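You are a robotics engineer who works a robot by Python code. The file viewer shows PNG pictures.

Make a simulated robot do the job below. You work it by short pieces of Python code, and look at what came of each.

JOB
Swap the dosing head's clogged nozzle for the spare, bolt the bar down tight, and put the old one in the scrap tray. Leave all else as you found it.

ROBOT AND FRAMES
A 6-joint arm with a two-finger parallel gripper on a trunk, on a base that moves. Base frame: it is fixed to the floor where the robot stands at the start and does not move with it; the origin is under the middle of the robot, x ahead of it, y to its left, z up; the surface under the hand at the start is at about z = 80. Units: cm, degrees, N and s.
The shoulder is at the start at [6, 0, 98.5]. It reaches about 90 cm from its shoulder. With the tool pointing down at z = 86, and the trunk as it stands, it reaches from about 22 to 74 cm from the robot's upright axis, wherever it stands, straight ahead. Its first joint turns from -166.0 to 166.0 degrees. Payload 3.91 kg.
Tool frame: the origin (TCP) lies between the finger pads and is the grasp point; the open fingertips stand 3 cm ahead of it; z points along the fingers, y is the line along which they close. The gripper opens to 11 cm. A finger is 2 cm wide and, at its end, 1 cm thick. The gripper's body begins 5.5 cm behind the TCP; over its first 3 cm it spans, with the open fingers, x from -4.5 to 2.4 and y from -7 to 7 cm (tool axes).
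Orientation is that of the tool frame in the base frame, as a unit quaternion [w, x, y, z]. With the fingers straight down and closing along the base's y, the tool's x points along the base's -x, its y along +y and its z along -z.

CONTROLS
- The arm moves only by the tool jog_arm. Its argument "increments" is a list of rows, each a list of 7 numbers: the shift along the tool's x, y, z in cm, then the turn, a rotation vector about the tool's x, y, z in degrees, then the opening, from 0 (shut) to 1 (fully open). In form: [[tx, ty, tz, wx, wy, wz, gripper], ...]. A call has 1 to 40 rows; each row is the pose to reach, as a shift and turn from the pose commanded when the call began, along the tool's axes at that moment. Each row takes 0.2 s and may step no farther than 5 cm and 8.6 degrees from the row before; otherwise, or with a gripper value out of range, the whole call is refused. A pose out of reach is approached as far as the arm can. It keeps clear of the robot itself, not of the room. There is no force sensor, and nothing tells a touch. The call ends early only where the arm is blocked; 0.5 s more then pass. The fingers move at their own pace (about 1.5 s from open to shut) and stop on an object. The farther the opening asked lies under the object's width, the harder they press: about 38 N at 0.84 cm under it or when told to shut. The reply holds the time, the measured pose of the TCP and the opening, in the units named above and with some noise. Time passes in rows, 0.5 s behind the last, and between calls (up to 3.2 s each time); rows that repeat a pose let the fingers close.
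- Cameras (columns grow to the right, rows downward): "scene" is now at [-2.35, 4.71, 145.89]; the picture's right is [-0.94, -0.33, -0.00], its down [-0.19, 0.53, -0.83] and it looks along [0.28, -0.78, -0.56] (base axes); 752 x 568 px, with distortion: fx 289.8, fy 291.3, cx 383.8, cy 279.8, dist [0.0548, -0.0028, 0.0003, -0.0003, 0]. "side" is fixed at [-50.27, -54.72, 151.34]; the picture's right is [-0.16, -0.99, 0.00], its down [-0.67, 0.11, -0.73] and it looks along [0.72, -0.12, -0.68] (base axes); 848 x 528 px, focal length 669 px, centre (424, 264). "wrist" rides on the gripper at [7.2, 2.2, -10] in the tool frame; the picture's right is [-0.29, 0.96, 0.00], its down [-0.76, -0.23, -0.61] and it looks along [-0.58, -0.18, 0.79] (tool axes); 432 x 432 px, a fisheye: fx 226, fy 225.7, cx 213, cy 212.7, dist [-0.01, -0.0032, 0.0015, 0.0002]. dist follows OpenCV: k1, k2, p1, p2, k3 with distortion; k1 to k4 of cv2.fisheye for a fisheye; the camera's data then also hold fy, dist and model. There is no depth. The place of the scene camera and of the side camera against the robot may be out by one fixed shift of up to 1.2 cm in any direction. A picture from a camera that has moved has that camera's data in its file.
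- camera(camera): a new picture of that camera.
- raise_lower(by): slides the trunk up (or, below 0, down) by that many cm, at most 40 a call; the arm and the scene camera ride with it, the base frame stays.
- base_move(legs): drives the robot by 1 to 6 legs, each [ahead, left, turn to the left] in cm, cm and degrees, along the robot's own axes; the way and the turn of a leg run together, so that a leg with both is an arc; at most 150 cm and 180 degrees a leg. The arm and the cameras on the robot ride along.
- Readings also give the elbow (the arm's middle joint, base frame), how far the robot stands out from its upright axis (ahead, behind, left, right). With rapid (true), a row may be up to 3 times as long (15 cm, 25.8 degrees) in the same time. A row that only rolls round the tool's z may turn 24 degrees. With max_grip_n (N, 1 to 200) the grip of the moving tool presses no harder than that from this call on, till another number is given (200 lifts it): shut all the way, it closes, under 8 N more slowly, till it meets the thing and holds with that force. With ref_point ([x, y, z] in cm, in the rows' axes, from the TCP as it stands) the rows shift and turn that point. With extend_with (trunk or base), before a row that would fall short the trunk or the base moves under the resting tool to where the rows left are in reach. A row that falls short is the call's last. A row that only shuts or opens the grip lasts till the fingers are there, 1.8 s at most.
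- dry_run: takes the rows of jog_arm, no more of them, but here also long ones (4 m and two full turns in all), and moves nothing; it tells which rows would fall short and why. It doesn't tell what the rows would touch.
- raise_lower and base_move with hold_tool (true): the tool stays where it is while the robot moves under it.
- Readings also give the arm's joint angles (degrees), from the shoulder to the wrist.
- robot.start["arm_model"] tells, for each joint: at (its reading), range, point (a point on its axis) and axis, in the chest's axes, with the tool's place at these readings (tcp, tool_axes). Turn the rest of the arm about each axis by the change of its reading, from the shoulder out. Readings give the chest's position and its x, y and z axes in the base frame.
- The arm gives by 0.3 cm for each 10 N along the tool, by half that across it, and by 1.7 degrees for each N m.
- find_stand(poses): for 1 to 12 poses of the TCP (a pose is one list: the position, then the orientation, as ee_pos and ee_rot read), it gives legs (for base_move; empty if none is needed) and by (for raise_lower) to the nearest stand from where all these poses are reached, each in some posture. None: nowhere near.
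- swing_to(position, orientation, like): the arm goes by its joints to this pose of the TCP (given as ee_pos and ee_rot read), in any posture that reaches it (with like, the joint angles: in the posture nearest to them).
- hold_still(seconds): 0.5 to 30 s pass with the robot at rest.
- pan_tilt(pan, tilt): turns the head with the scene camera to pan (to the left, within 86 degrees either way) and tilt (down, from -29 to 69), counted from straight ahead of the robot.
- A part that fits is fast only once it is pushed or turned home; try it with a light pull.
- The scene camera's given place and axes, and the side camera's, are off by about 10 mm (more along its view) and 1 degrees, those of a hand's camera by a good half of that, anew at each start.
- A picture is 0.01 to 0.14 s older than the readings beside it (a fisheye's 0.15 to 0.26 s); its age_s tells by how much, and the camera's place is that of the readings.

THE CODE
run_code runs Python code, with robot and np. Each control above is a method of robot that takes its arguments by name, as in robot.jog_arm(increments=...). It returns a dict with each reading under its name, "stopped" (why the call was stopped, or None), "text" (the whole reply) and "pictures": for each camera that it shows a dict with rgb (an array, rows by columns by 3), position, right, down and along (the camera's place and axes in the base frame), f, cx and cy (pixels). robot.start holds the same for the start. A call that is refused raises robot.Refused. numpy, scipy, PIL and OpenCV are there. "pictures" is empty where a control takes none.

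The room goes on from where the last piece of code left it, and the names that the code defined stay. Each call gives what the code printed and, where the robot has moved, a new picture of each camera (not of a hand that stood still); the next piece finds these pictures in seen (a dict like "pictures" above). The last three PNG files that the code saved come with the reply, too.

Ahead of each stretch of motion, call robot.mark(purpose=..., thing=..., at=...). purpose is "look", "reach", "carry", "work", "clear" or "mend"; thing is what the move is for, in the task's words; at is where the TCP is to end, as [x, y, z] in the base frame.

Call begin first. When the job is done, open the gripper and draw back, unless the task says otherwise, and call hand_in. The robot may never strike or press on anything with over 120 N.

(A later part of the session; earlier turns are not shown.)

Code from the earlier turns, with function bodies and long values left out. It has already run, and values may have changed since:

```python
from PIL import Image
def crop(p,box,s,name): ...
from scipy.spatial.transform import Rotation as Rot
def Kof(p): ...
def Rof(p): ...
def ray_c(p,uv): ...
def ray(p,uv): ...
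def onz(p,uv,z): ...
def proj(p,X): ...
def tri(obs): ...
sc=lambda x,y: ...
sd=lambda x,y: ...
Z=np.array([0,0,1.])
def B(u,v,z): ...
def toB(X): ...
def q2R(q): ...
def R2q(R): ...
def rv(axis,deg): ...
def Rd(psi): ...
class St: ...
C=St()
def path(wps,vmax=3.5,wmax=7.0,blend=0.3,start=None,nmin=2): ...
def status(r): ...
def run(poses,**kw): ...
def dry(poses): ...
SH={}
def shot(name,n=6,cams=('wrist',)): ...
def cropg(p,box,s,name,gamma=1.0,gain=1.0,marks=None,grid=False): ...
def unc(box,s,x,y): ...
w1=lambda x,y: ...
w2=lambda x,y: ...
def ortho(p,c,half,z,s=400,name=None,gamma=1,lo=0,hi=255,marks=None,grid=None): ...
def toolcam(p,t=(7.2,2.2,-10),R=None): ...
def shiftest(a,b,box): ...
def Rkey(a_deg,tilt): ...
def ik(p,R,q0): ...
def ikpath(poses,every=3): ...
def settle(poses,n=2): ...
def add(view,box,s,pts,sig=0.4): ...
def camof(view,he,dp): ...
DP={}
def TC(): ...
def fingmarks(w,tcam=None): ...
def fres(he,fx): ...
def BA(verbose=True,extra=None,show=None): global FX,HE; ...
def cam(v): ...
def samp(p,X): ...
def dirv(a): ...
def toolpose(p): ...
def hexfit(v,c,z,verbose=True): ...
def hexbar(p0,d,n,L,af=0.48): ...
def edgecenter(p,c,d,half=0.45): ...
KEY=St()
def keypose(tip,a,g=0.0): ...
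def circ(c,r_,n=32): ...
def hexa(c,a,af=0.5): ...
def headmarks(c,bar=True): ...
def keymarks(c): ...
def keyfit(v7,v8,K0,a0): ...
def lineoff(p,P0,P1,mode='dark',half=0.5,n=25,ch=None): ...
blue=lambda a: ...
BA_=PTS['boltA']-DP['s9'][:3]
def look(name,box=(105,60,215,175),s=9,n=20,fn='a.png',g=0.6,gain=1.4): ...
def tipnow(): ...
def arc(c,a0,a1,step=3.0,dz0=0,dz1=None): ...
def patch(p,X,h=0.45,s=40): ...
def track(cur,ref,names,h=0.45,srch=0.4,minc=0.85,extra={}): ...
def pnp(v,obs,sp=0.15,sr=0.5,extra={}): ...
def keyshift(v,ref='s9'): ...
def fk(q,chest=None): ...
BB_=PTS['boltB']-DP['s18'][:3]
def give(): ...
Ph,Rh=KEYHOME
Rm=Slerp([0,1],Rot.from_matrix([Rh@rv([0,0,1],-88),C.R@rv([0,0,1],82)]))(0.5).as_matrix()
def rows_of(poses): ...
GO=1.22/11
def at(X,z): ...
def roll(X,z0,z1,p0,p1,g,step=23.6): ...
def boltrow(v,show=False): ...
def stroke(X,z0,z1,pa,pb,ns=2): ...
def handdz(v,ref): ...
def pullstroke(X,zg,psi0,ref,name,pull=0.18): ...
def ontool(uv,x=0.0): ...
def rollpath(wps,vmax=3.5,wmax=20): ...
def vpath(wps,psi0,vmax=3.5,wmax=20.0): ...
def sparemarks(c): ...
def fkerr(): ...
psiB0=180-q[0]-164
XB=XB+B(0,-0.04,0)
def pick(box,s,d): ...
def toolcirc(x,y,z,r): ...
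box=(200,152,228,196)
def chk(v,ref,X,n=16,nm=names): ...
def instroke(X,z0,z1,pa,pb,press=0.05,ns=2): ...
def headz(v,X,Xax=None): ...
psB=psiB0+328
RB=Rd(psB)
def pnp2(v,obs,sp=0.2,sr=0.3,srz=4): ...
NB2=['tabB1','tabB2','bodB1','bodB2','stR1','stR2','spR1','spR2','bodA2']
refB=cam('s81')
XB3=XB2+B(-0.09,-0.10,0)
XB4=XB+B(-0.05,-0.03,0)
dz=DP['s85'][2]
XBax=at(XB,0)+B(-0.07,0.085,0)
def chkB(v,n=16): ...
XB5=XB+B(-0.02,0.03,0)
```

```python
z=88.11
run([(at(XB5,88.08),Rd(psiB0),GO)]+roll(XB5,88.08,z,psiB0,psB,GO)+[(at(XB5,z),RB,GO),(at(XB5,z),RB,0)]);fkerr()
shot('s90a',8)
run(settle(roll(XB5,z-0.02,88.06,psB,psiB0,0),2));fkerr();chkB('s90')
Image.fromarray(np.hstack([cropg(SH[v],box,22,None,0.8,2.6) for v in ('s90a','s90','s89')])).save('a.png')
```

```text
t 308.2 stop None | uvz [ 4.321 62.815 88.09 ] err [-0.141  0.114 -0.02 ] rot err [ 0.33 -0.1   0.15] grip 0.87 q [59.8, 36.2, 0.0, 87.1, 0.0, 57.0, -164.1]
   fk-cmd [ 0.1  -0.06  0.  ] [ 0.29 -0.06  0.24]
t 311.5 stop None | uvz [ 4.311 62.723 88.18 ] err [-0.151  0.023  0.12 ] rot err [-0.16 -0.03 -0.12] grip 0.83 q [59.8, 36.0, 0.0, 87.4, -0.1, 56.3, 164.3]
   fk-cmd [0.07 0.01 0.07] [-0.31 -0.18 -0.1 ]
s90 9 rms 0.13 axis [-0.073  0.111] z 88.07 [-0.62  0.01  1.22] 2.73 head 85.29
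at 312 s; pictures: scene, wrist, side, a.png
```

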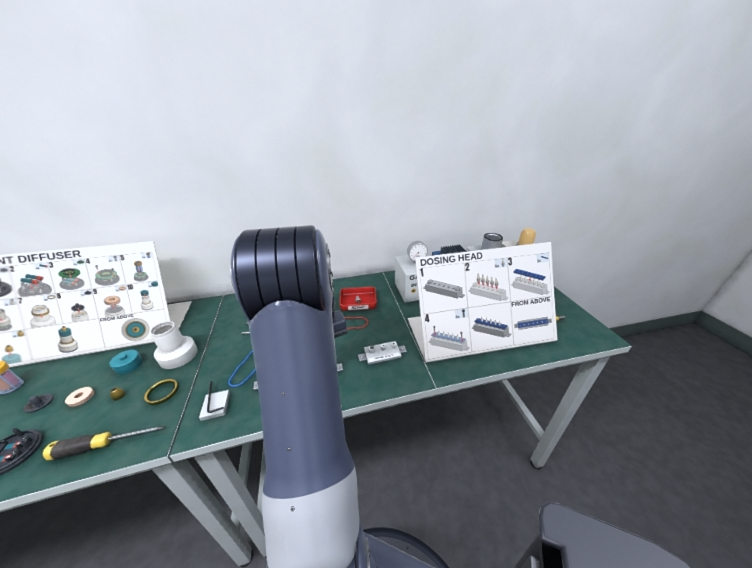

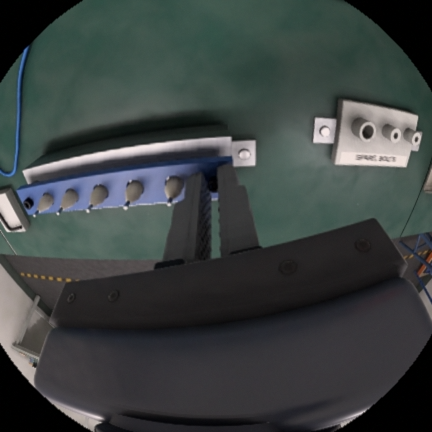

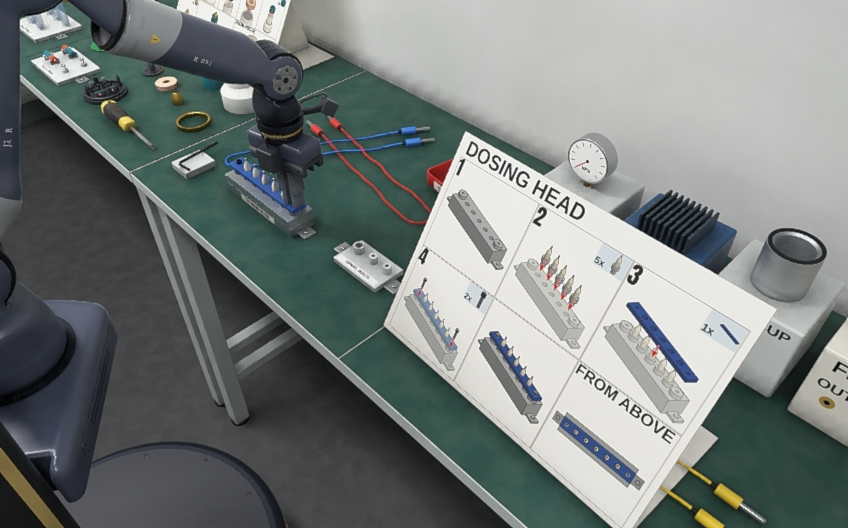

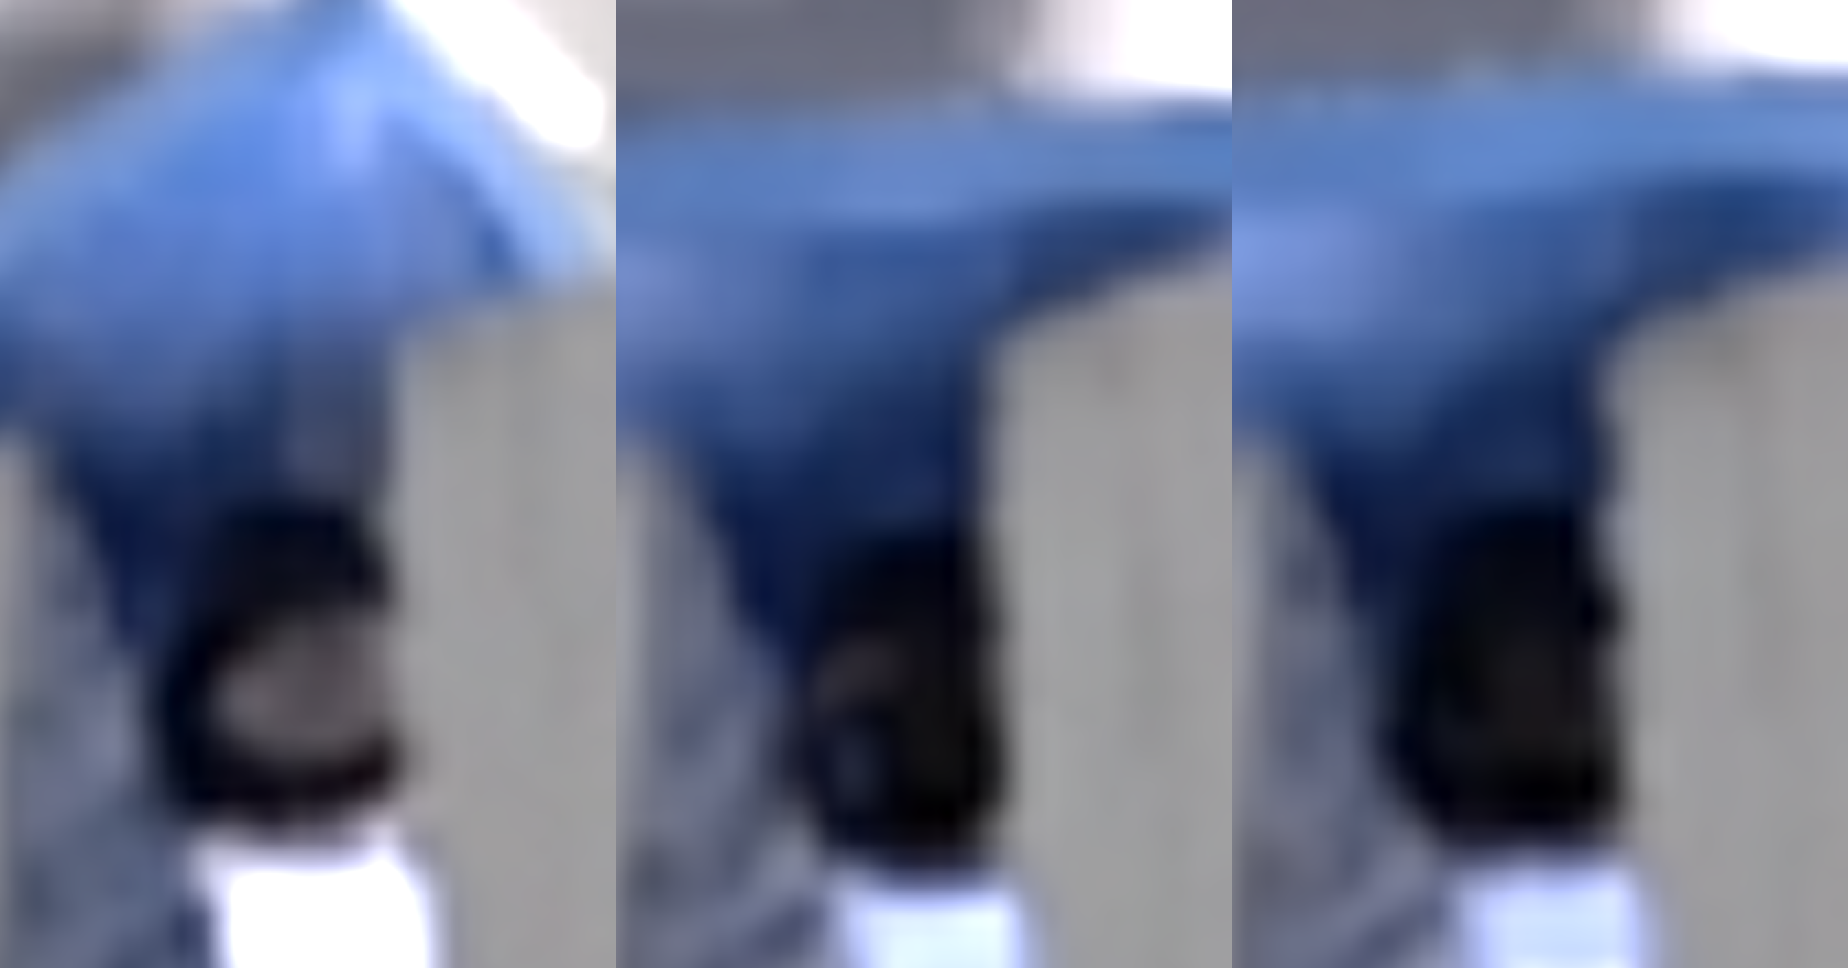

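```python
print(toB(Ph),[toB(Rh[:,i]).round(3) for i in range(3)]);print(vars(KEY) if hasattr(KEY,'__dict__') else KEY)
for n in ['s4','s4b','s5','s6','s7','s8','s9','s10','s11','s12','s13','s14','s15','s16','s17','s18','s19','s20','s21','s22','s23','s24','s25','s26','s27']:
    p=SH[n];a=toB(p['cR']@KEY.a)
    print(n,toB(p['cp']).round(2),'tip',toB(p['cp']+p['cR']@KEY.tip).round(2),'a %.1f'%(np.degrees(np.arctan2(a[1],a[0]))%360),p['grip'],np.round(p['q']).tolist())
print(toB(BA_),toB(BB_),[toB(Rm[:,i]).round(3) for i in range(3)])
```

```text
[35.482 63.765 83.547] [array([-0.127, -0.992,  0.   ]), array([ 0.859, -0.11 , -0.5  ]), array([-0.496,  0.064, -0.866])]
{'tip': array([ 7.074, -2.816,  3.974]), 'a': array([-1.   , -0.005,  0.002]), 's': array([ 0.005, -0.866,  0.5  ])}
s4 [18.6 68.2 87. ] tip [15.78 61.13 83.03] a 90.3 3.27 [44.0, 45.0, 0.0, 73.0, -0.0, 62.0, 12.0]
s4b [18.6 68.2 87. ] tip [15.78 61.13 83.03] a 90.3 3.27 [44.0, 45.0, 0.0, 73.0, 0.0, 62.0, 12.0]
s5 [36.17 62.11 87.76] tip [30.8  55.72 85.73] a 82.3 1.33 [14.0, 55.0, 0.0, 58.0, -25.0, 85.0, 40.0]
s6 [35.47 63.77 83.69] tip [30.18 57.31 81.66] a 83.0 1.03 [16.0, 60.0, 0.0, 56.0, -25.0, 82.0, 40.0]
s7 [35.48 63.77 83.55] tip [30.19 57.31 81.51] a 83.0 0.39 [16.0, 60.0, 0.0, 56.0, -25.0, 82.0, 40.0]
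s8 [35.48 63.77 86.55] tip [30.19 57.31 84.51] a 83.0 0.39 [16.0, 58.0, 0.0, 56.0, -25.0, 84.0, 39.0]
s9 [20.55 55.36 90.93] tip [20.79 62.69 86.46] a 252.0 0.39 [13.0, 43.0, 0.0, 93.0, -52.0, 84.0, -131.0]
s10 [20.57 55.39 89.83] tip [20.82 62.72 85.36] a 252.0 0.42 [13.0, 44.0, 0.0, 93.0, -53.0, 83.0, -129.0]
s11 [21.72 55.44 89.83] tip [20.82 62.72 85.36] a 261.0 0.42 [14.0, 48.0, 0.0, 86.0, -47.0, 90.0, -128.0]
s12 [19.17 55.58 89.83] tip [20.81 62.72 85.36] a 241.0 0.42 [14.0, 40.0, 0.0, 101.0, -61.0, 75.0, -130.0]
s13 [19.17 55.58 89.59] tip [20.81 62.72 85.12] a 241.0 0.42 [14.0, 40.0, 0.0, 101.0, -61.0, 74.0, -129.0]
s14 [17.96 55.97 89.61] tip [20.81 62.73 85.14] a 231.0 0.42 [14.0, 37.0, 0.0, 108.0, -70.0, 67.0, -128.0]
s15 [16.31 56.95 89.61] tip [20.81 62.73 85.14] a 216.0 0.42 [19.0, 33.0, 0.0, 117.0, -88.0, 56.0, -125.0]
s16 [14.81 58.52 89.61] tip [20.81 62.74 85.14] a 199.0 0.42 [28.0, 30.0, 0.0, 124.0, -117.0, 44.0, -117.0]
s17 [11.42 53.86 92.76] tip [11.29 61.19 88.28] a 255.0 0.42 [23.0, 34.0, 0.0, 104.0, -57.0, 79.0, -131.0]
s18 [ 6.2  55.57 90.61] tip [ 4.42 62.68 86.14] a 268.0 0.42 [32.0, 40.0, 0.0, 99.0, -55.0, 80.0, -129.0]
s19 [ 4.72 55.38 89.72] tip [ 4.46 62.71 85.26] a 256.0 0.42 [33.0, 38.0, 0.0, 107.0, -65.0, 71.0, -127.0]
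s20 [ 3.82 55.4  89.58] tip [ 4.46 62.71 85.12] a 249.0 0.42 [34.0, 35.0, 0.0, 112.0, -72.0, 66.0, -126.0]
s21 [ 2.81 55.56 89.58] tip [ 4.46 62.71 85.12] a 241.0 0.42 [36.0, 33.0, 0.0, 117.0, -82.0, 60.0, -124.0]
s22 [ 1.02 56.23 89.63] tip [ 4.46 62.71 85.17] a 226.0 0.42 [43.0, 30.0, 0.0, 125.0, -104.0, 50.0, -120.0]
s23 [-0.91 57.7  89.65] tip [ 4.46 62.71 85.19] a 207.0 0.37 [57.0, 28.0, 0.0, 130.0, -145.0, 40.0, -105.0]
s24 [-0.91 57.7  91.22] tip [ 4.46 62.71 86.76] a 207.0 0.37 [57.0, 24.0, 0.0, 129.0, -142.0, 37.0, -109.0]
s25 [15.14 53.86 92.77] tip [15.  61.2 88.3] a 255.0 0.37 [18.0, 36.0, 0.0, 100.0, -54.0, 82.0, -130.0]
s26 [35.48 63.77 83.58] tip [30.19 57.31 81.54] a 83.0 0.37 [16.0, 60.0, 0.0, 56.0, -25.0, 82.0, 40.0]
s27 [20.79 62.74 89.47] tip [26.9  67.28 85.49] a 238.5 1.08 [40.0, 37.0, 0.0, 83.0, 0.0, 60.0, 164.0]
[20.828 62.729 85.556] [ 4.456 62.709 85.558] [array([-0.683,  0.184,  0.707]), array([-0.222, -0.974,  0.039]), array([-0.696,  0.13 , -0.706])]
at 312 s; pictures: none, as the robot has not moved
```

```python
gK=0.097;zt=Rh[:,2]
R0=Rd(psiB0)
robot.mark(purpose="clear",thing="bolt",at=at(XB5,91.3).round(2).tolist())
run([(at(XB5,88.08),R0,gK),(at(XB5,88.7),R0,gK)])
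Rmid=Rot.from_matrix(Rd(50)).as_matrix()
wps=[(at(XB5,91.3),Rd(psiB0+8),gK,2.0),(B(20,62.5,92.3),Rd(45),gK,3.0),(Ph-6.5*zt+B(-1.5,0,0.6),Rh@rv([0,0,1],10),gK,3.0),(Ph-4*zt,Rh,gK,1.5),(Ph-1.6*zt,Rh,gK,1.2)]
ps=path(wps,3.0,8.0);print(len(ps));Q=ikpath(ps,3)
print(max(np.degrees(Rot.from_matrix(a[1].T@b[1]).magnitude()) for a,b in zip(ps[:-1],ps[1:])))
robot.mark(purpose="reach",thing="hex key",at=(Ph-1.6*zt).round(2).tolist())
run(settle(ps,2));fkerr()
shot('s91',20);shot('s91',4,('side',))
Image.fromarray(np.hstack([cropg(SH[v],(120,60,300,240),5,None,0.7,1.3) for v in ('s91','s6')])).save('a.png')
```

```text
t 312.6 stop None | uvz [ 4.458 62.739 88.74 ] err [-0.004  0.039  0.04 ] rot err [ 0.25 -0.03  0.14] grip 1.07 q [59.7, 35.6, 0.0, 86.8, -0.1, 57.8, 164.2]
27
0 [ 4.5 62.7 89.7] [ 60.  35.  86.   0.  59. 161.] 0.0
3 [ 7.7 62.7 91.5] [ 56.  33.  86.   0.  61. 143.] 0.0
6 [12.2 62.6 91.8] [ 50.  33.  85.   0.  62. 125.] 0.0
9 [16.8 62.5 92.1] [ 45.  33.  84.   0.  63. 107.] 0.0
12 [21.4 62.6 92.1] [38. 36. 80. -2. 66. 92.] 0.0
15 [26.4 62.8 91.4] [30. 42. 71. -9. 75. 80.] 0.0
18 [31.3 63.1 90.6] [ 22.  49.  63. -16.  82.  67.] 0.0
21 [36.3 63.3 89.9] [ 15.  55.  54. -23.  88.  51.] 0.0
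24 [37.1 63.6 86.5] [ 14.  59.  53. -25.  86.  40.] 0.0
26 [36.3 63.7 84.9] [ 15.  60.  55. -25.  83.  40.] 0.0
min [ 14.  33.  52. -25.  59.  40.] max [ 60.  60.  86.   0.  89. 161.] maxstep [3. 2. 3. 2. 3. 6.]
7.837224864233303
t 319.1 stop None | uvz [36.383 63.64  84.98 ] err [ 0.107 -0.023  0.047] rot err [-0.08  0.05 -0.08] grip 1.07 q [14.9, 59.6, 0.0, 55.1, -24.9, 83.5, 40.3]
   fk-cmd [ 0.04 -0.06 -0.06] [-0.12 -0.05 -0.08]
at 319 s; pictures: scene, wrist, side, a.png
```

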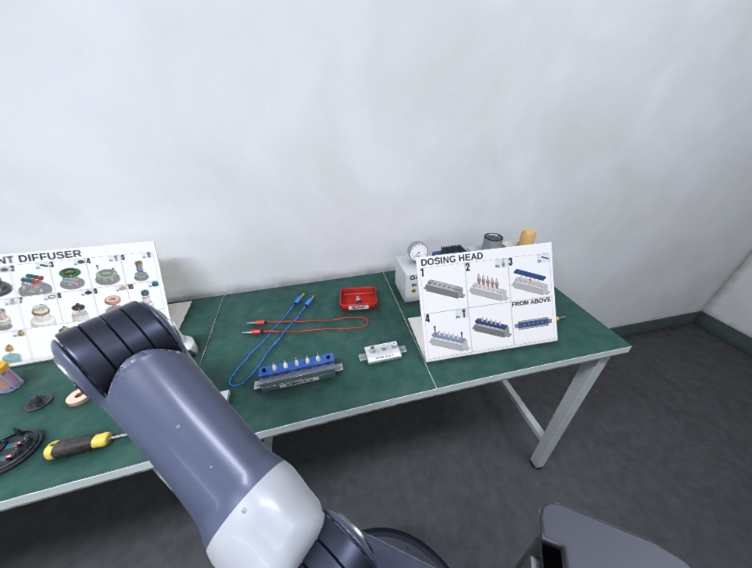

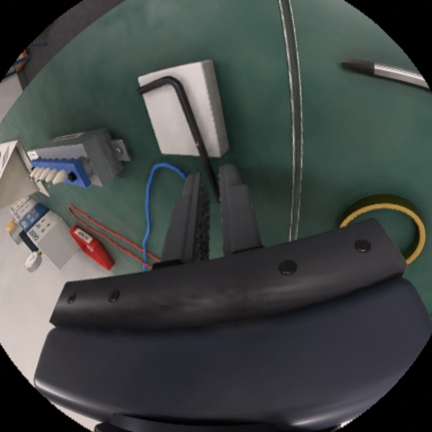

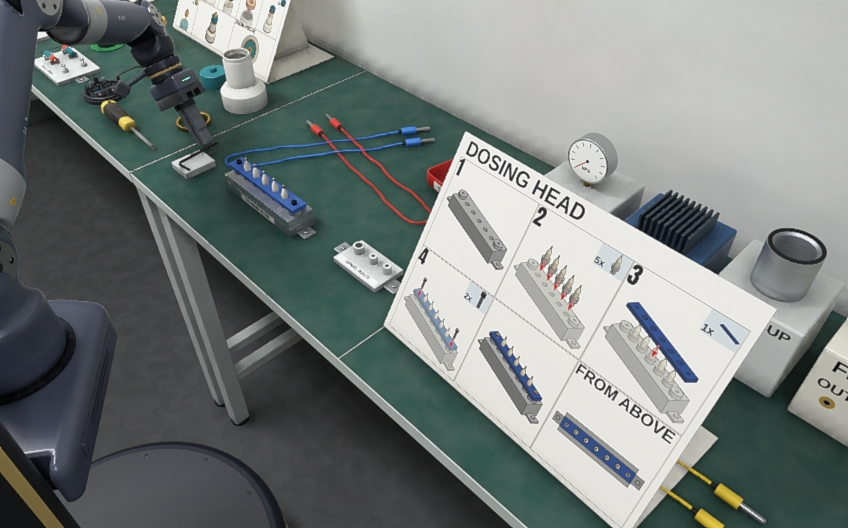

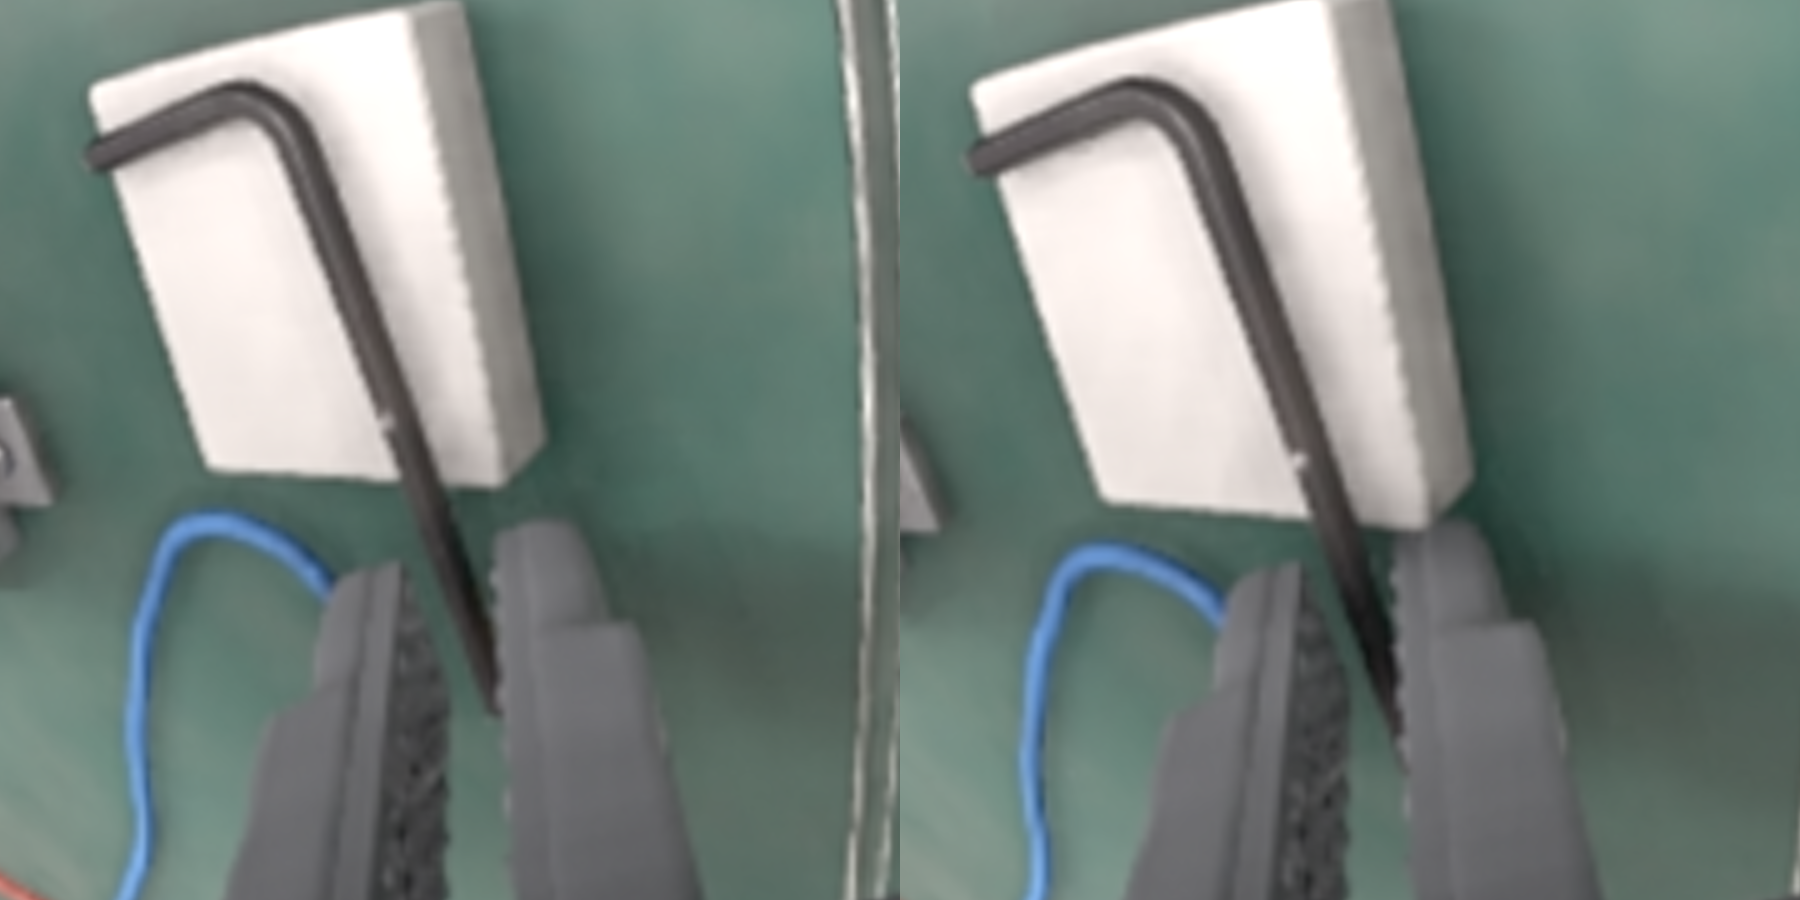

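```python
KN=['kL1','kL2','kR1','kR2','kR1b','kR2b','tabA1','tabA2']
DP.pop('s91',None);obs=track(cam('s91'),cam('s7'),KN,srch=0.5,minc=0.8);c=pnp('s91',obs,sr=0.3)
print(toB(DP['s7'][:3]) if 's7' in DP else None)
tipw=Ph+Rh@KEY.tip;Kc=tipw-3.3*(Rh@KEY.s);aw=Rh@KEY.a
mk=[np.array([toB(tipw),toB(Kc),toB(Kc+9*aw)])]
ims=[ortho(cam(v),(32.7,60.8),(3.6,5.0),81.52,s=90,marks=mk,gamma=0.7)[0] for v in ('s91','s7','s26')]
Image.fromarray(np.hstack(ims)).save('a.png')
for v in ('s91','s7'):
    cc=cam(v);print(v,[round(float((edgecenter(cc,Kc+s_*aw,aw)[0]-Kc)@(Rh@KEY.s)),2) for s_ in (1.5,2.5,3.5,5.2)],[round(float((edgecenter(cc,Kc+s_*(Rh@KEY.s),Rh@KEY.s)[0]-Kc)@aw),2) for s_ in (1.4,2,2.6)])
```

```text
s91 n 8 rms 0.14 d [ 0.19 -0.05 -0.04] rot [-0.04  0.12 -0.03] []
[0.014 0.019 0.025]
s91 [0.03, 0.03, 0.03, 0.01] [0.01, 0.01, 0.02]
s7 [0.04, 0.03, 0.03, 0.03] [0.03, 0.02, 0.02]
at 319 s; pictures: a.png
```

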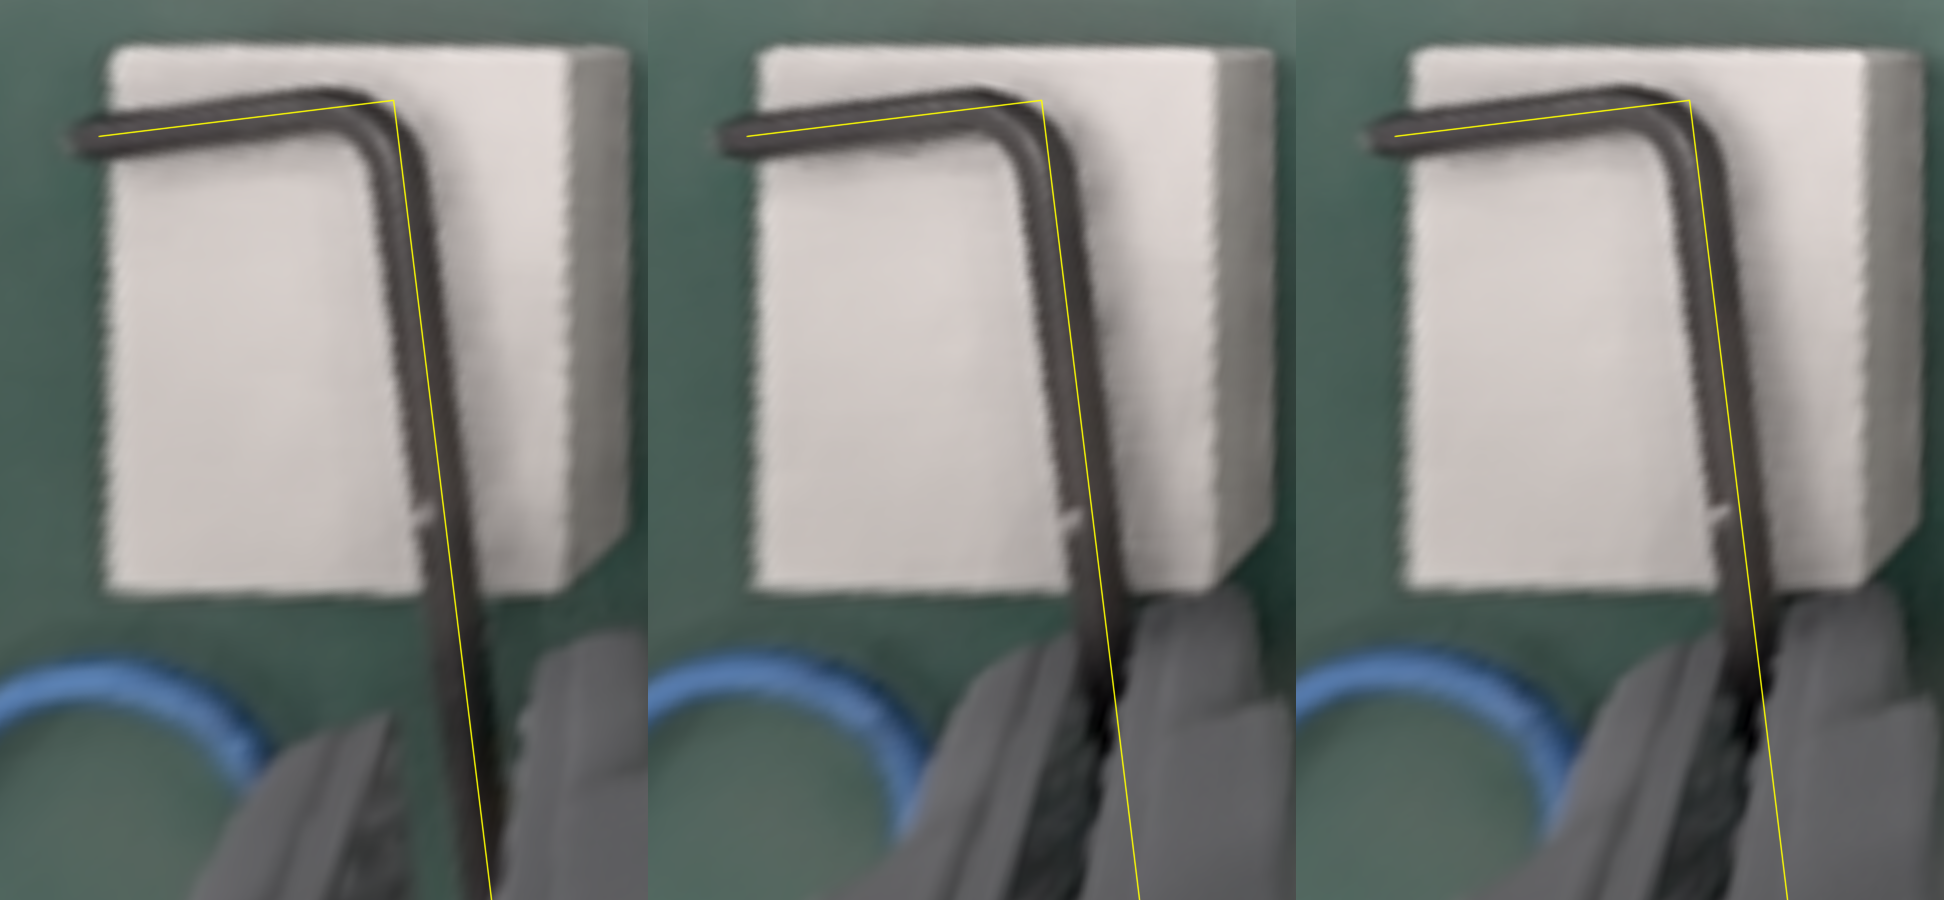

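```python
Pk=Ph+B(-0.06,0.03,0)
robot.mark(purpose="reach",thing="hex key",at=Pk.round(2).tolist())
run([(Pk-d*zt,Rh,gK) for d in (1.1,0.5,0.15,0,0)]+[(Pk,Rh,0.0),(Pk,Rh,0.0)]);fkerr()
shot('s92',16)
robot.mark(purpose="carry",thing="hex key",at=(Pk+3*Z).round(2).tolist())
run(settle([(Pk+d*Z,Rh,0.0) for d in (0.3,1.0,2.0,2.7,3.0)],1));fkerr()
shot('s93',20)
bx=(125,60,235,200)
Image.fromarray(np.hstack([cropg(SH[v],bx,6,None,0.7,1.3,marks=keymarks(None)) for v in ('s92','s93','s8')])).save('a.png')
```

```text
t 320.9 stop None | uvz [35.295 63.863 83.57 ] err [-0.127  0.068  0.023] rot err [ 0.   -0.09  0.05] grip 0.36 q [15.6, 60.1, 0.0, 56.7, -25.3, 81.3, 40.5]
   fk-cmd [ 0.04 -0.05  0.  ] [-0.11 -0.07  0.06]
t 322.2 stop None | uvz [35.366 63.742 86.69 ] err [-0.056 -0.053  0.143] rot err [-0.03  0.06  0.07] grip 0.36 q [15.6, 57.5, 0.0, 56.0, -25.1, 84.3, 39.1]
   fk-cmd [ 0.05 -0.06  0.02] [-0.09 -0.07  0.03]
at 322 s; pictures: scene, wrist, side, a.png
```

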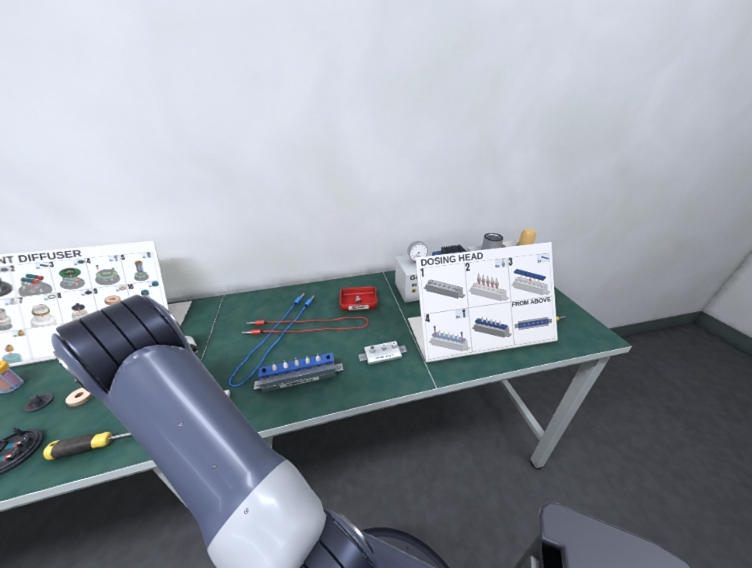

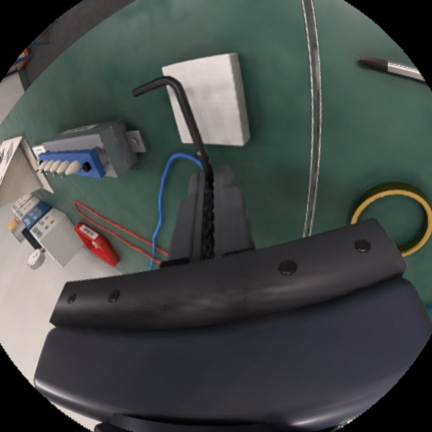

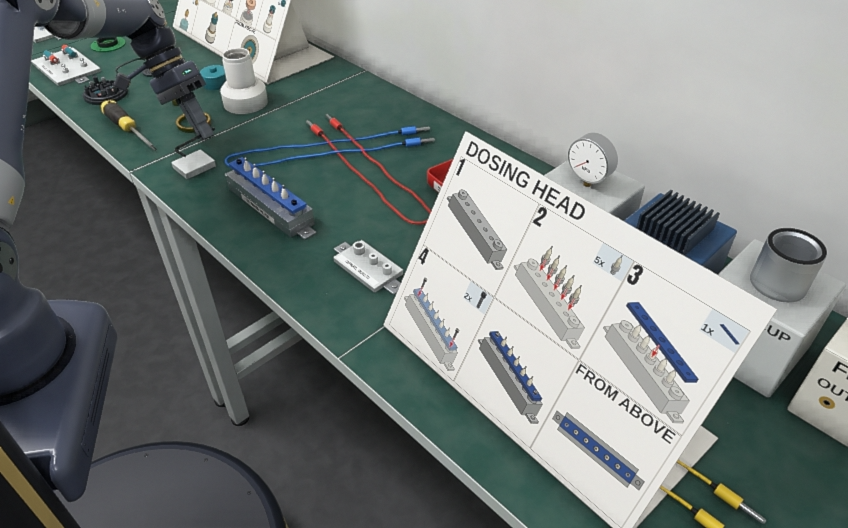

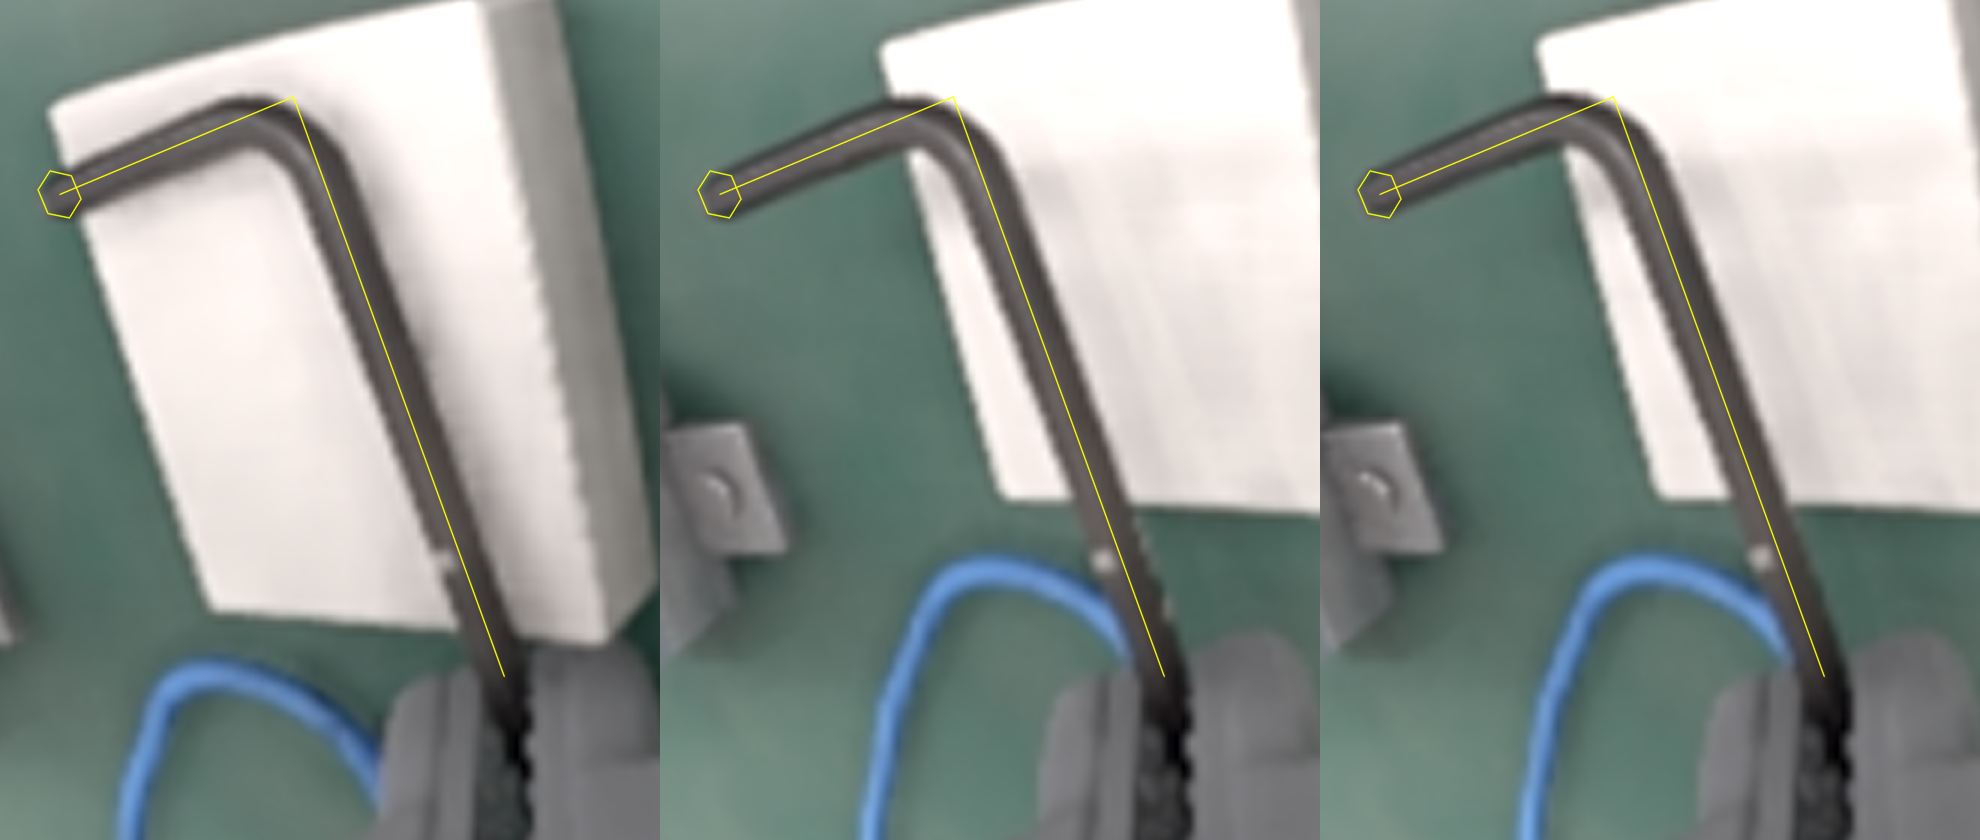

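```python
KEY0=(KEY.tip.copy(),KEY.a.copy(),KEY.s.copy())
DP.pop('s92',None);obs=track(cam('s92'),cam('s7'),KN,srch=0.5,minc=0.8);c=pnp('s92',obs,sr=0.3)
K_,a_=keyfit('s7','s8',Kc,83.0);ref_=(KEY.tip.copy(),KEY.a.copy(),KEY.s.copy())
K_,a_=keyfit('s92','s93',Kc,83.0);new_=(KEY.tip.copy(),KEY.a.copy(),KEY.s.copy())
print(KEY0[0],ref_[0],new_[0])
KEY.tip=KEY0[0]+(new_[0]-ref_[0]);KEY.a=KEY0[1];KEY.s=KEY0[2]
hov=keypose(BA_+0.8*Z,203)
k255=keypose(B(24.5,61.5,89.0),225)
wps=[(B(33.5,62,90),Rh@rv([0,0,1],-12) if False else Rot.from_matrix(Rh).as_matrix(),0.0),(B(26,59,93),Rm,0.0),keypose(BA_+B(0.3,0,2.6),203),hov+(1.0,)]
for nm,w in (('viaRm',wps),):
    ps=path(w,3.0,7.5);print(nm,len(ps));Q=ikpath(ps,2)
    print([tuple(toB(p[0]+p[1]@KEY.tip).round(1).tolist()) for p in ps][::2])
print(np.degrees(Rot.from_matrix(Rh.T@hov[1]).magnitude()),np.degrees(Rot.from_matrix(Rh.T@Rm).magnitude()),np.degrees(Rot.from_matrix(Rm.T@hov[1]).magnitude()))
ps=path([(B(33.5,62,90),Rh,0.0),keypose(BA_+B(0.3,0,2.6),203),hov+(1.0,)],3.0,7.5);print(len(ps));Q=ikpath(ps,2);print([tuple(toB(p[0]+p[1]@KEY.tip).round(1).tolist()) for p in ps][::2])
```

```text
s92 n 8 rms 0.18 d [ 0.01 -0.06  0.03] rot [ 0.04  0.01 -0.03] []
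key [33.424 56.932 81.5  ] 83.01322210296455 short 3.3
[ 7.078 -2.844  4.04 ] [-1.    -0.005  0.003] [ 0.006 -0.866  0.5  ]
key [33.382 56.931 81.5  ] 83.24681258867174 short 3.29
[ 7.041 -2.822  4.03 ] [-1.    -0.008  0.004] [ 0.009 -0.866  0.5  ]
[ 7.074 -2.816  3.974] [ 7.078 -2.844  4.04 ] [ 7.041 -2.822  4.03 ]
viaRm 35
0 [34.8 63.2 87.7] [ 16.  55.  58. -25.  84.  39.] 0.0
2 [32.9 61.8 90.2] [ 16.  51.  63. -26.  86.  31.] 0.0
4 [31.8 61.3 90.7] [ 16.  50.  64. -27.  87.  17.] 0.0
6 [30.6 60.9 91.1] [ 16.  50.  65. -29.  89.   3.] 0.0
8 [29.5 60.4 91.6] [ 16.  49.  67. -31.  89. -11.] 0.0
10 [28.4 59.9 92.1] [ 16.  47.  70. -33.  89. -25.] 0.0
12 [27.2 59.5 92.5] [ 16.  46.  73. -36.  88. -38.] 0.0
14 [26.1 59.1 92.9] [ 16.  44.  76. -38.  87. -51.] 0.0
16 [24.9 58.9 93. ] [ 15.  43.  80. -44.  86. -62.] 0.0
18 [23.7 58.8 92.9] [ 14.  42.  85. -50.  83. -71.] 0.0
20 [22.5 58.7 92.9] [ 14.  41.  90. -57.  80. -80.] 0.0
22 [21.3 58.6 92.8] [ 13.  39.  96. -63.  76. -88.] 0.0
24 [20.1 58.5 92.8] [ 14.  37. 102. -71.  71. -96.] 0.0
26 [18.9 58.4 92.7] [  15.   34.  108.  -78.   65. -104.] 0.0
28 [17.7 58.3 92.7] [  17.   31.  114.  -87.   59. -112.] 0.0
30 [16.5 58.2 92.6] [  21.   28.  119.  -96.   52. -120.] 0.0
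32 [15.4 58.1 92.2] [  25.   26.  122. -104.   46. -127.] 0.0
34 [15.2 58.1 90.8] [  25.   29.  123. -107.   47. -122.] 0.0
min [  13.   26.   58. -107.   46. -127.] max [ 25.  55. 123. -25.  89.  39.] maxstep [2. 4. 4. 4. 4. 7.]
[(29.5, 56.8, 85.7), (27.0, 55.8, 88.8), (24.7, 56.6, 90.4), (22.7, 57.7, 91.8), (21.2, 59.0, 93.1), (20.1, 60.5, 94.0), (19.4, 62.1, 94.7), (19.1, 63.5, 95.0), (19.2, 64.8, 95.2), (19.5, 66.0, 95.1), (20.1, 66.7, 94.6), (20.7, 67.1, 93.9), (21.3, 67.0, 92.9), (21.7, 66.4, 91.7), (21.9, 65.4, 90.5), (21.6, 64.0, 89.2), (21.1, 62.7, 87.8), (20.8, 62.7, 86.4)]
138.55890530264594 96.71208788776487 128.3463455305015
23
0 [34.8 63.2 87.7] [ 16.  55.  58. -25.  84.  39.] 0.0
2 [32.5 61.8 90.1] [ 17.  48.  67. -25.  79.  45.] 0.0
4 [30.6 61.4 90.4] [ 19.  42.  76. -25.  69.  58.] 0.0
6 [28.6 61.  90.7] [ 21.  37.  84. -26.  59.  72.] 0.0
8 [26.7 60.5 91. ] [ 22.  32.  92. -31.  50.  87.] 0.0
10 [24.8 60.1 91.3] [ 24.  28.  99. -38.  41. 106.] 0.0
12 [22.9 59.7 91.5] [ 24.  26. 106. -51.  35. 131.] 0.0
14 [20.9 59.3 91.8] [ 25.  24. 112. -69.  32. 160.] 0.0
16 [19.  58.9 92.1] [ 25.  23. 116. -86.  34. 190.] 0.0
18 [17.1 58.5 92.4] [ 25.  24. 120. -98.  40. 215.] 0.0
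20 [15.4 58.1 92.2] [  25.   26.  122. -104.   46.  233.] 0.0
22 [15.2 58.1 90.8] [  25.   29.  123. -107.   47.  238.] 0.0
min [  16.   23.   58. -107.   32.   39.] max [ 25.  55. 123. -24.  84. 238.] maxstep [ 1.  4.  5.  9.  5. 15.]
[(29.5, 56.8, 85.7), (28.0, 55.1, 87.3), (27.6, 54.6, 86.1), (27.4, 54.7, 85.1), (27.2, 55.1, 84.4), (26.9, 56.0, 84.1), (26.4, 57.2, 84.1), (25.6, 58.6, 84.7), (24.4, 60.2, 85.6), (22.8, 61.6, 86.9), (21.1, 62.7, 87.8), (20.8, 62.7, 86.4)]
at 322 s; pictures: none, as the robot has not moved
```

```python
q0=np.array(C.last['joint angles']);qe=np.array([25,29,0,123,-107,47,-122.]);qe,_=ik(hov[0],hov[1],qe)
Rs=[fk(q0+(qe-q0)*t)[1] for t in np.linspace(0,1,9)]
print(sum(np.degrees(Rot.from_matrix(a.T@b).magnitude()) for a,b in zip(Rs[:-1],Rs[1:])))
hp=toB(hov[0])
wps=[(B(34.2,62.8,89.3),Rs[0]@Rot.from_rotvec(0.35*Rot.from_matrix(Rs[0].T@Rs[1]).as_rotvec()).as_matrix(),0.0)]
for k,(u,v,z) in zip((2,4,6),((30.5,61,91.5),(25,59.3,92.6),(19.5,58.3,92.8))): wps.append((B(u,v,z),Rs[k],0.0))
wps+= [keypose(BA_+B(0.1,0,2.2),203),hov+(1.0,)]
ps=path(wps,3.0,8.0);print(len(ps));Q=ikpath(ps,3)
print(max(np.degrees(Rot.from_matrix(a[1].T@b[1]).magnitude()) for a,b in zip([(C.p,C.R)]+ps[:-1],ps)))
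body=np.array([[x,y,z] for x in (-4.5,2.4) for y in (-7,7) for z in (-5.5,-8.5)]+[[9,4,-10],[9,0,-10]])
for p in ps[::2]: print('tip',toB(p[0]+p[1]@KEY.tip).round(1),'fing',toB(p[0]+p[1]@[0,0,3]).round(1),'body min z %.1f'%(p[0]+body@p[1].T)[:,2].min(),'cam',toB(p[0]+p[1]@[7.2,2.2,-10]).round(0))
```

```text
225.47687764148992
31
0 [34.9 63.3 87.8] [ 15.  56.  58. -26.  85.  36.] 0.0
3 [32.5 62.  90.3] [ 14.  51.  66. -35.  84.  18.] 0.0
6 [30.4 61.  91.5] [ 12.  46.  74. -43.  80.   1.] 0.0
9 [28.1 60.3 92. ] [ 11.  44.  82. -50.  78. -17.] 0.0
12 [25.8 59.5 92.4] [ 11.  40.  90. -58.  73. -33.] 0.0
15 [23.5 59.  92.7] [ 12.  38.  98. -66.  69. -50.] 0.0
18 [21.3 58.6 92.7] [ 13.  35. 105. -75.  65. -67.] 0.0
21 [19.2 58.3 92.8] [ 16.  32. 112. -83.  60. -84.] 0.0
24 [17.5 58.2 92.5] [  19.   30.  117.  -92.   55. -101.] 0.0
27 [15.9 58.1 92.3] [  23.   27.  121. -101.   48. -119.] 0.0
30 [15.2 58.1 90.8] [  25.   29.  123. -107.   47. -122.] 0.0
min [  11.   26.   58. -107.   46. -126.] max [ 25.  56. 123. -26.  85.  36.] maxstep [2. 3. 3. 3. 2. 6.]
7.8864503463253515
tip [29.2 57.2 86. ] fing [33.3 63.6 85.2] body min z 88.8 cam [40. 55. 95.]
tip [26.1 57.7 89.2] fing [31.5 62.8 87.5] body min z 89.7 cam [38. 53. 98.]
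tip [23.8 58.8 91.2] fing [30.  62.3 88.4] body min z 89.5 cam [35. 53. 99.]
tip [22.1 60.2 93.1] fing [28.5 61.9 89.4] body min z 89.5 cam [ 32.  52. 100.]
tip [20.9 61.6 94.6] fing [26.9 61.6 89.9] body min z 89.3 cam [ 30.  52. 101.]
tip [20.2 63.1 95.7] fing [25.3 61.3 90.3] body min z 89.5 cam [ 28.  53. 102.]
tip [20.  64.4 96.4] fing [23.8 61.  90.8] body min z 90.2 cam [ 27.  53. 103.]
tip [20.1 65.5 96.7] fing [22.3 60.8 91. ] body min z 91.2 cam [ 26.  54. 104.]
tip [20.6 66.3 96.4] fing [20.9 60.7 91.2] body min z 90.7 cam [ 26.  55. 104.]
tip [21.  66.6 95.7] fing [19.5 60.6 91.3] body min z 89.4 cam [ 25.  55. 104.]
tip [21.4 66.5 94.6] fing [18.2 60.4 91.4] body min z 88.6 cam [ 25.  55. 104.]
tip [21.9 66.1 93.1] fing [17.1 60.5 91.3] body min z 87.9 cam [ 25.  56. 103.]
tip [22.1 65.4 91.4] fing [16.2 60.5 91.1] body min z 87.7 cam [ 25.  55. 102.]
tip [21.8 64.2 89.6] fing [15.2 60.5 90.9] body min z 88.0 cam [ 25.  55. 101.]
tip [21.  62.8 87.7] fing [14.3 60.5 90.6] body min z 88.8 cam [25. 54. 99.]
tip [20.8 62.7 86.4] fing [14.1 60.5 89.3] body min z 87.5 cam [25. 54. 98.]
at 322 s; pictures: none, as the robot has not moved
```

```python
robot.mark(purpose="carry",thing="hex key",at=hov[0].round(2).tolist())
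run(settle(ps,2));tipnow()
shot('s94',24);DP.pop('s94',None)
NK=['tabA1','tabA2','bodA1','bodA2','kL1','kL2','kR1','kR2','barA1','barA2','n1','n2']
obs=track(cam('s94'),cam('s16'),NK,srch=0.6,minc=0.8);c=pnp('s94',obs,sr=0.3)
print('s16' in DP and (toB(DP['s16'][:3]),np.degrees(toB(DP['s16'][3:]))))
bx=(105,60,195,150)
Image.fromarray(np.hstack([cropg(cam(v),bx,10,None,0.6,1.4,marks=headmarks(cam(v))+keymarks(None)) for v in ('s94','s16')])).save('a.png')
```

```text
t 329.0 stop None | uvz [15.111 58.097 90.83 ] err [-0.055 -0.021  0.033] rot err [-0.06 -0.06  0.08] grip 0.36 q [25.3, 28.2, 0.0, 122.8, -107.0, 46.5, -122.5]
   fk tip-cmd [ 0.08 -0.01  0.21] rot [-0.15  0.07  0.08]
s94 n 6 rms 0.29 d [-0.09 -0.1  -0.12] rot [-0.32  0.27  0.19] []
False
at 329 s; pictures: scene, wrist, side, a.png
```

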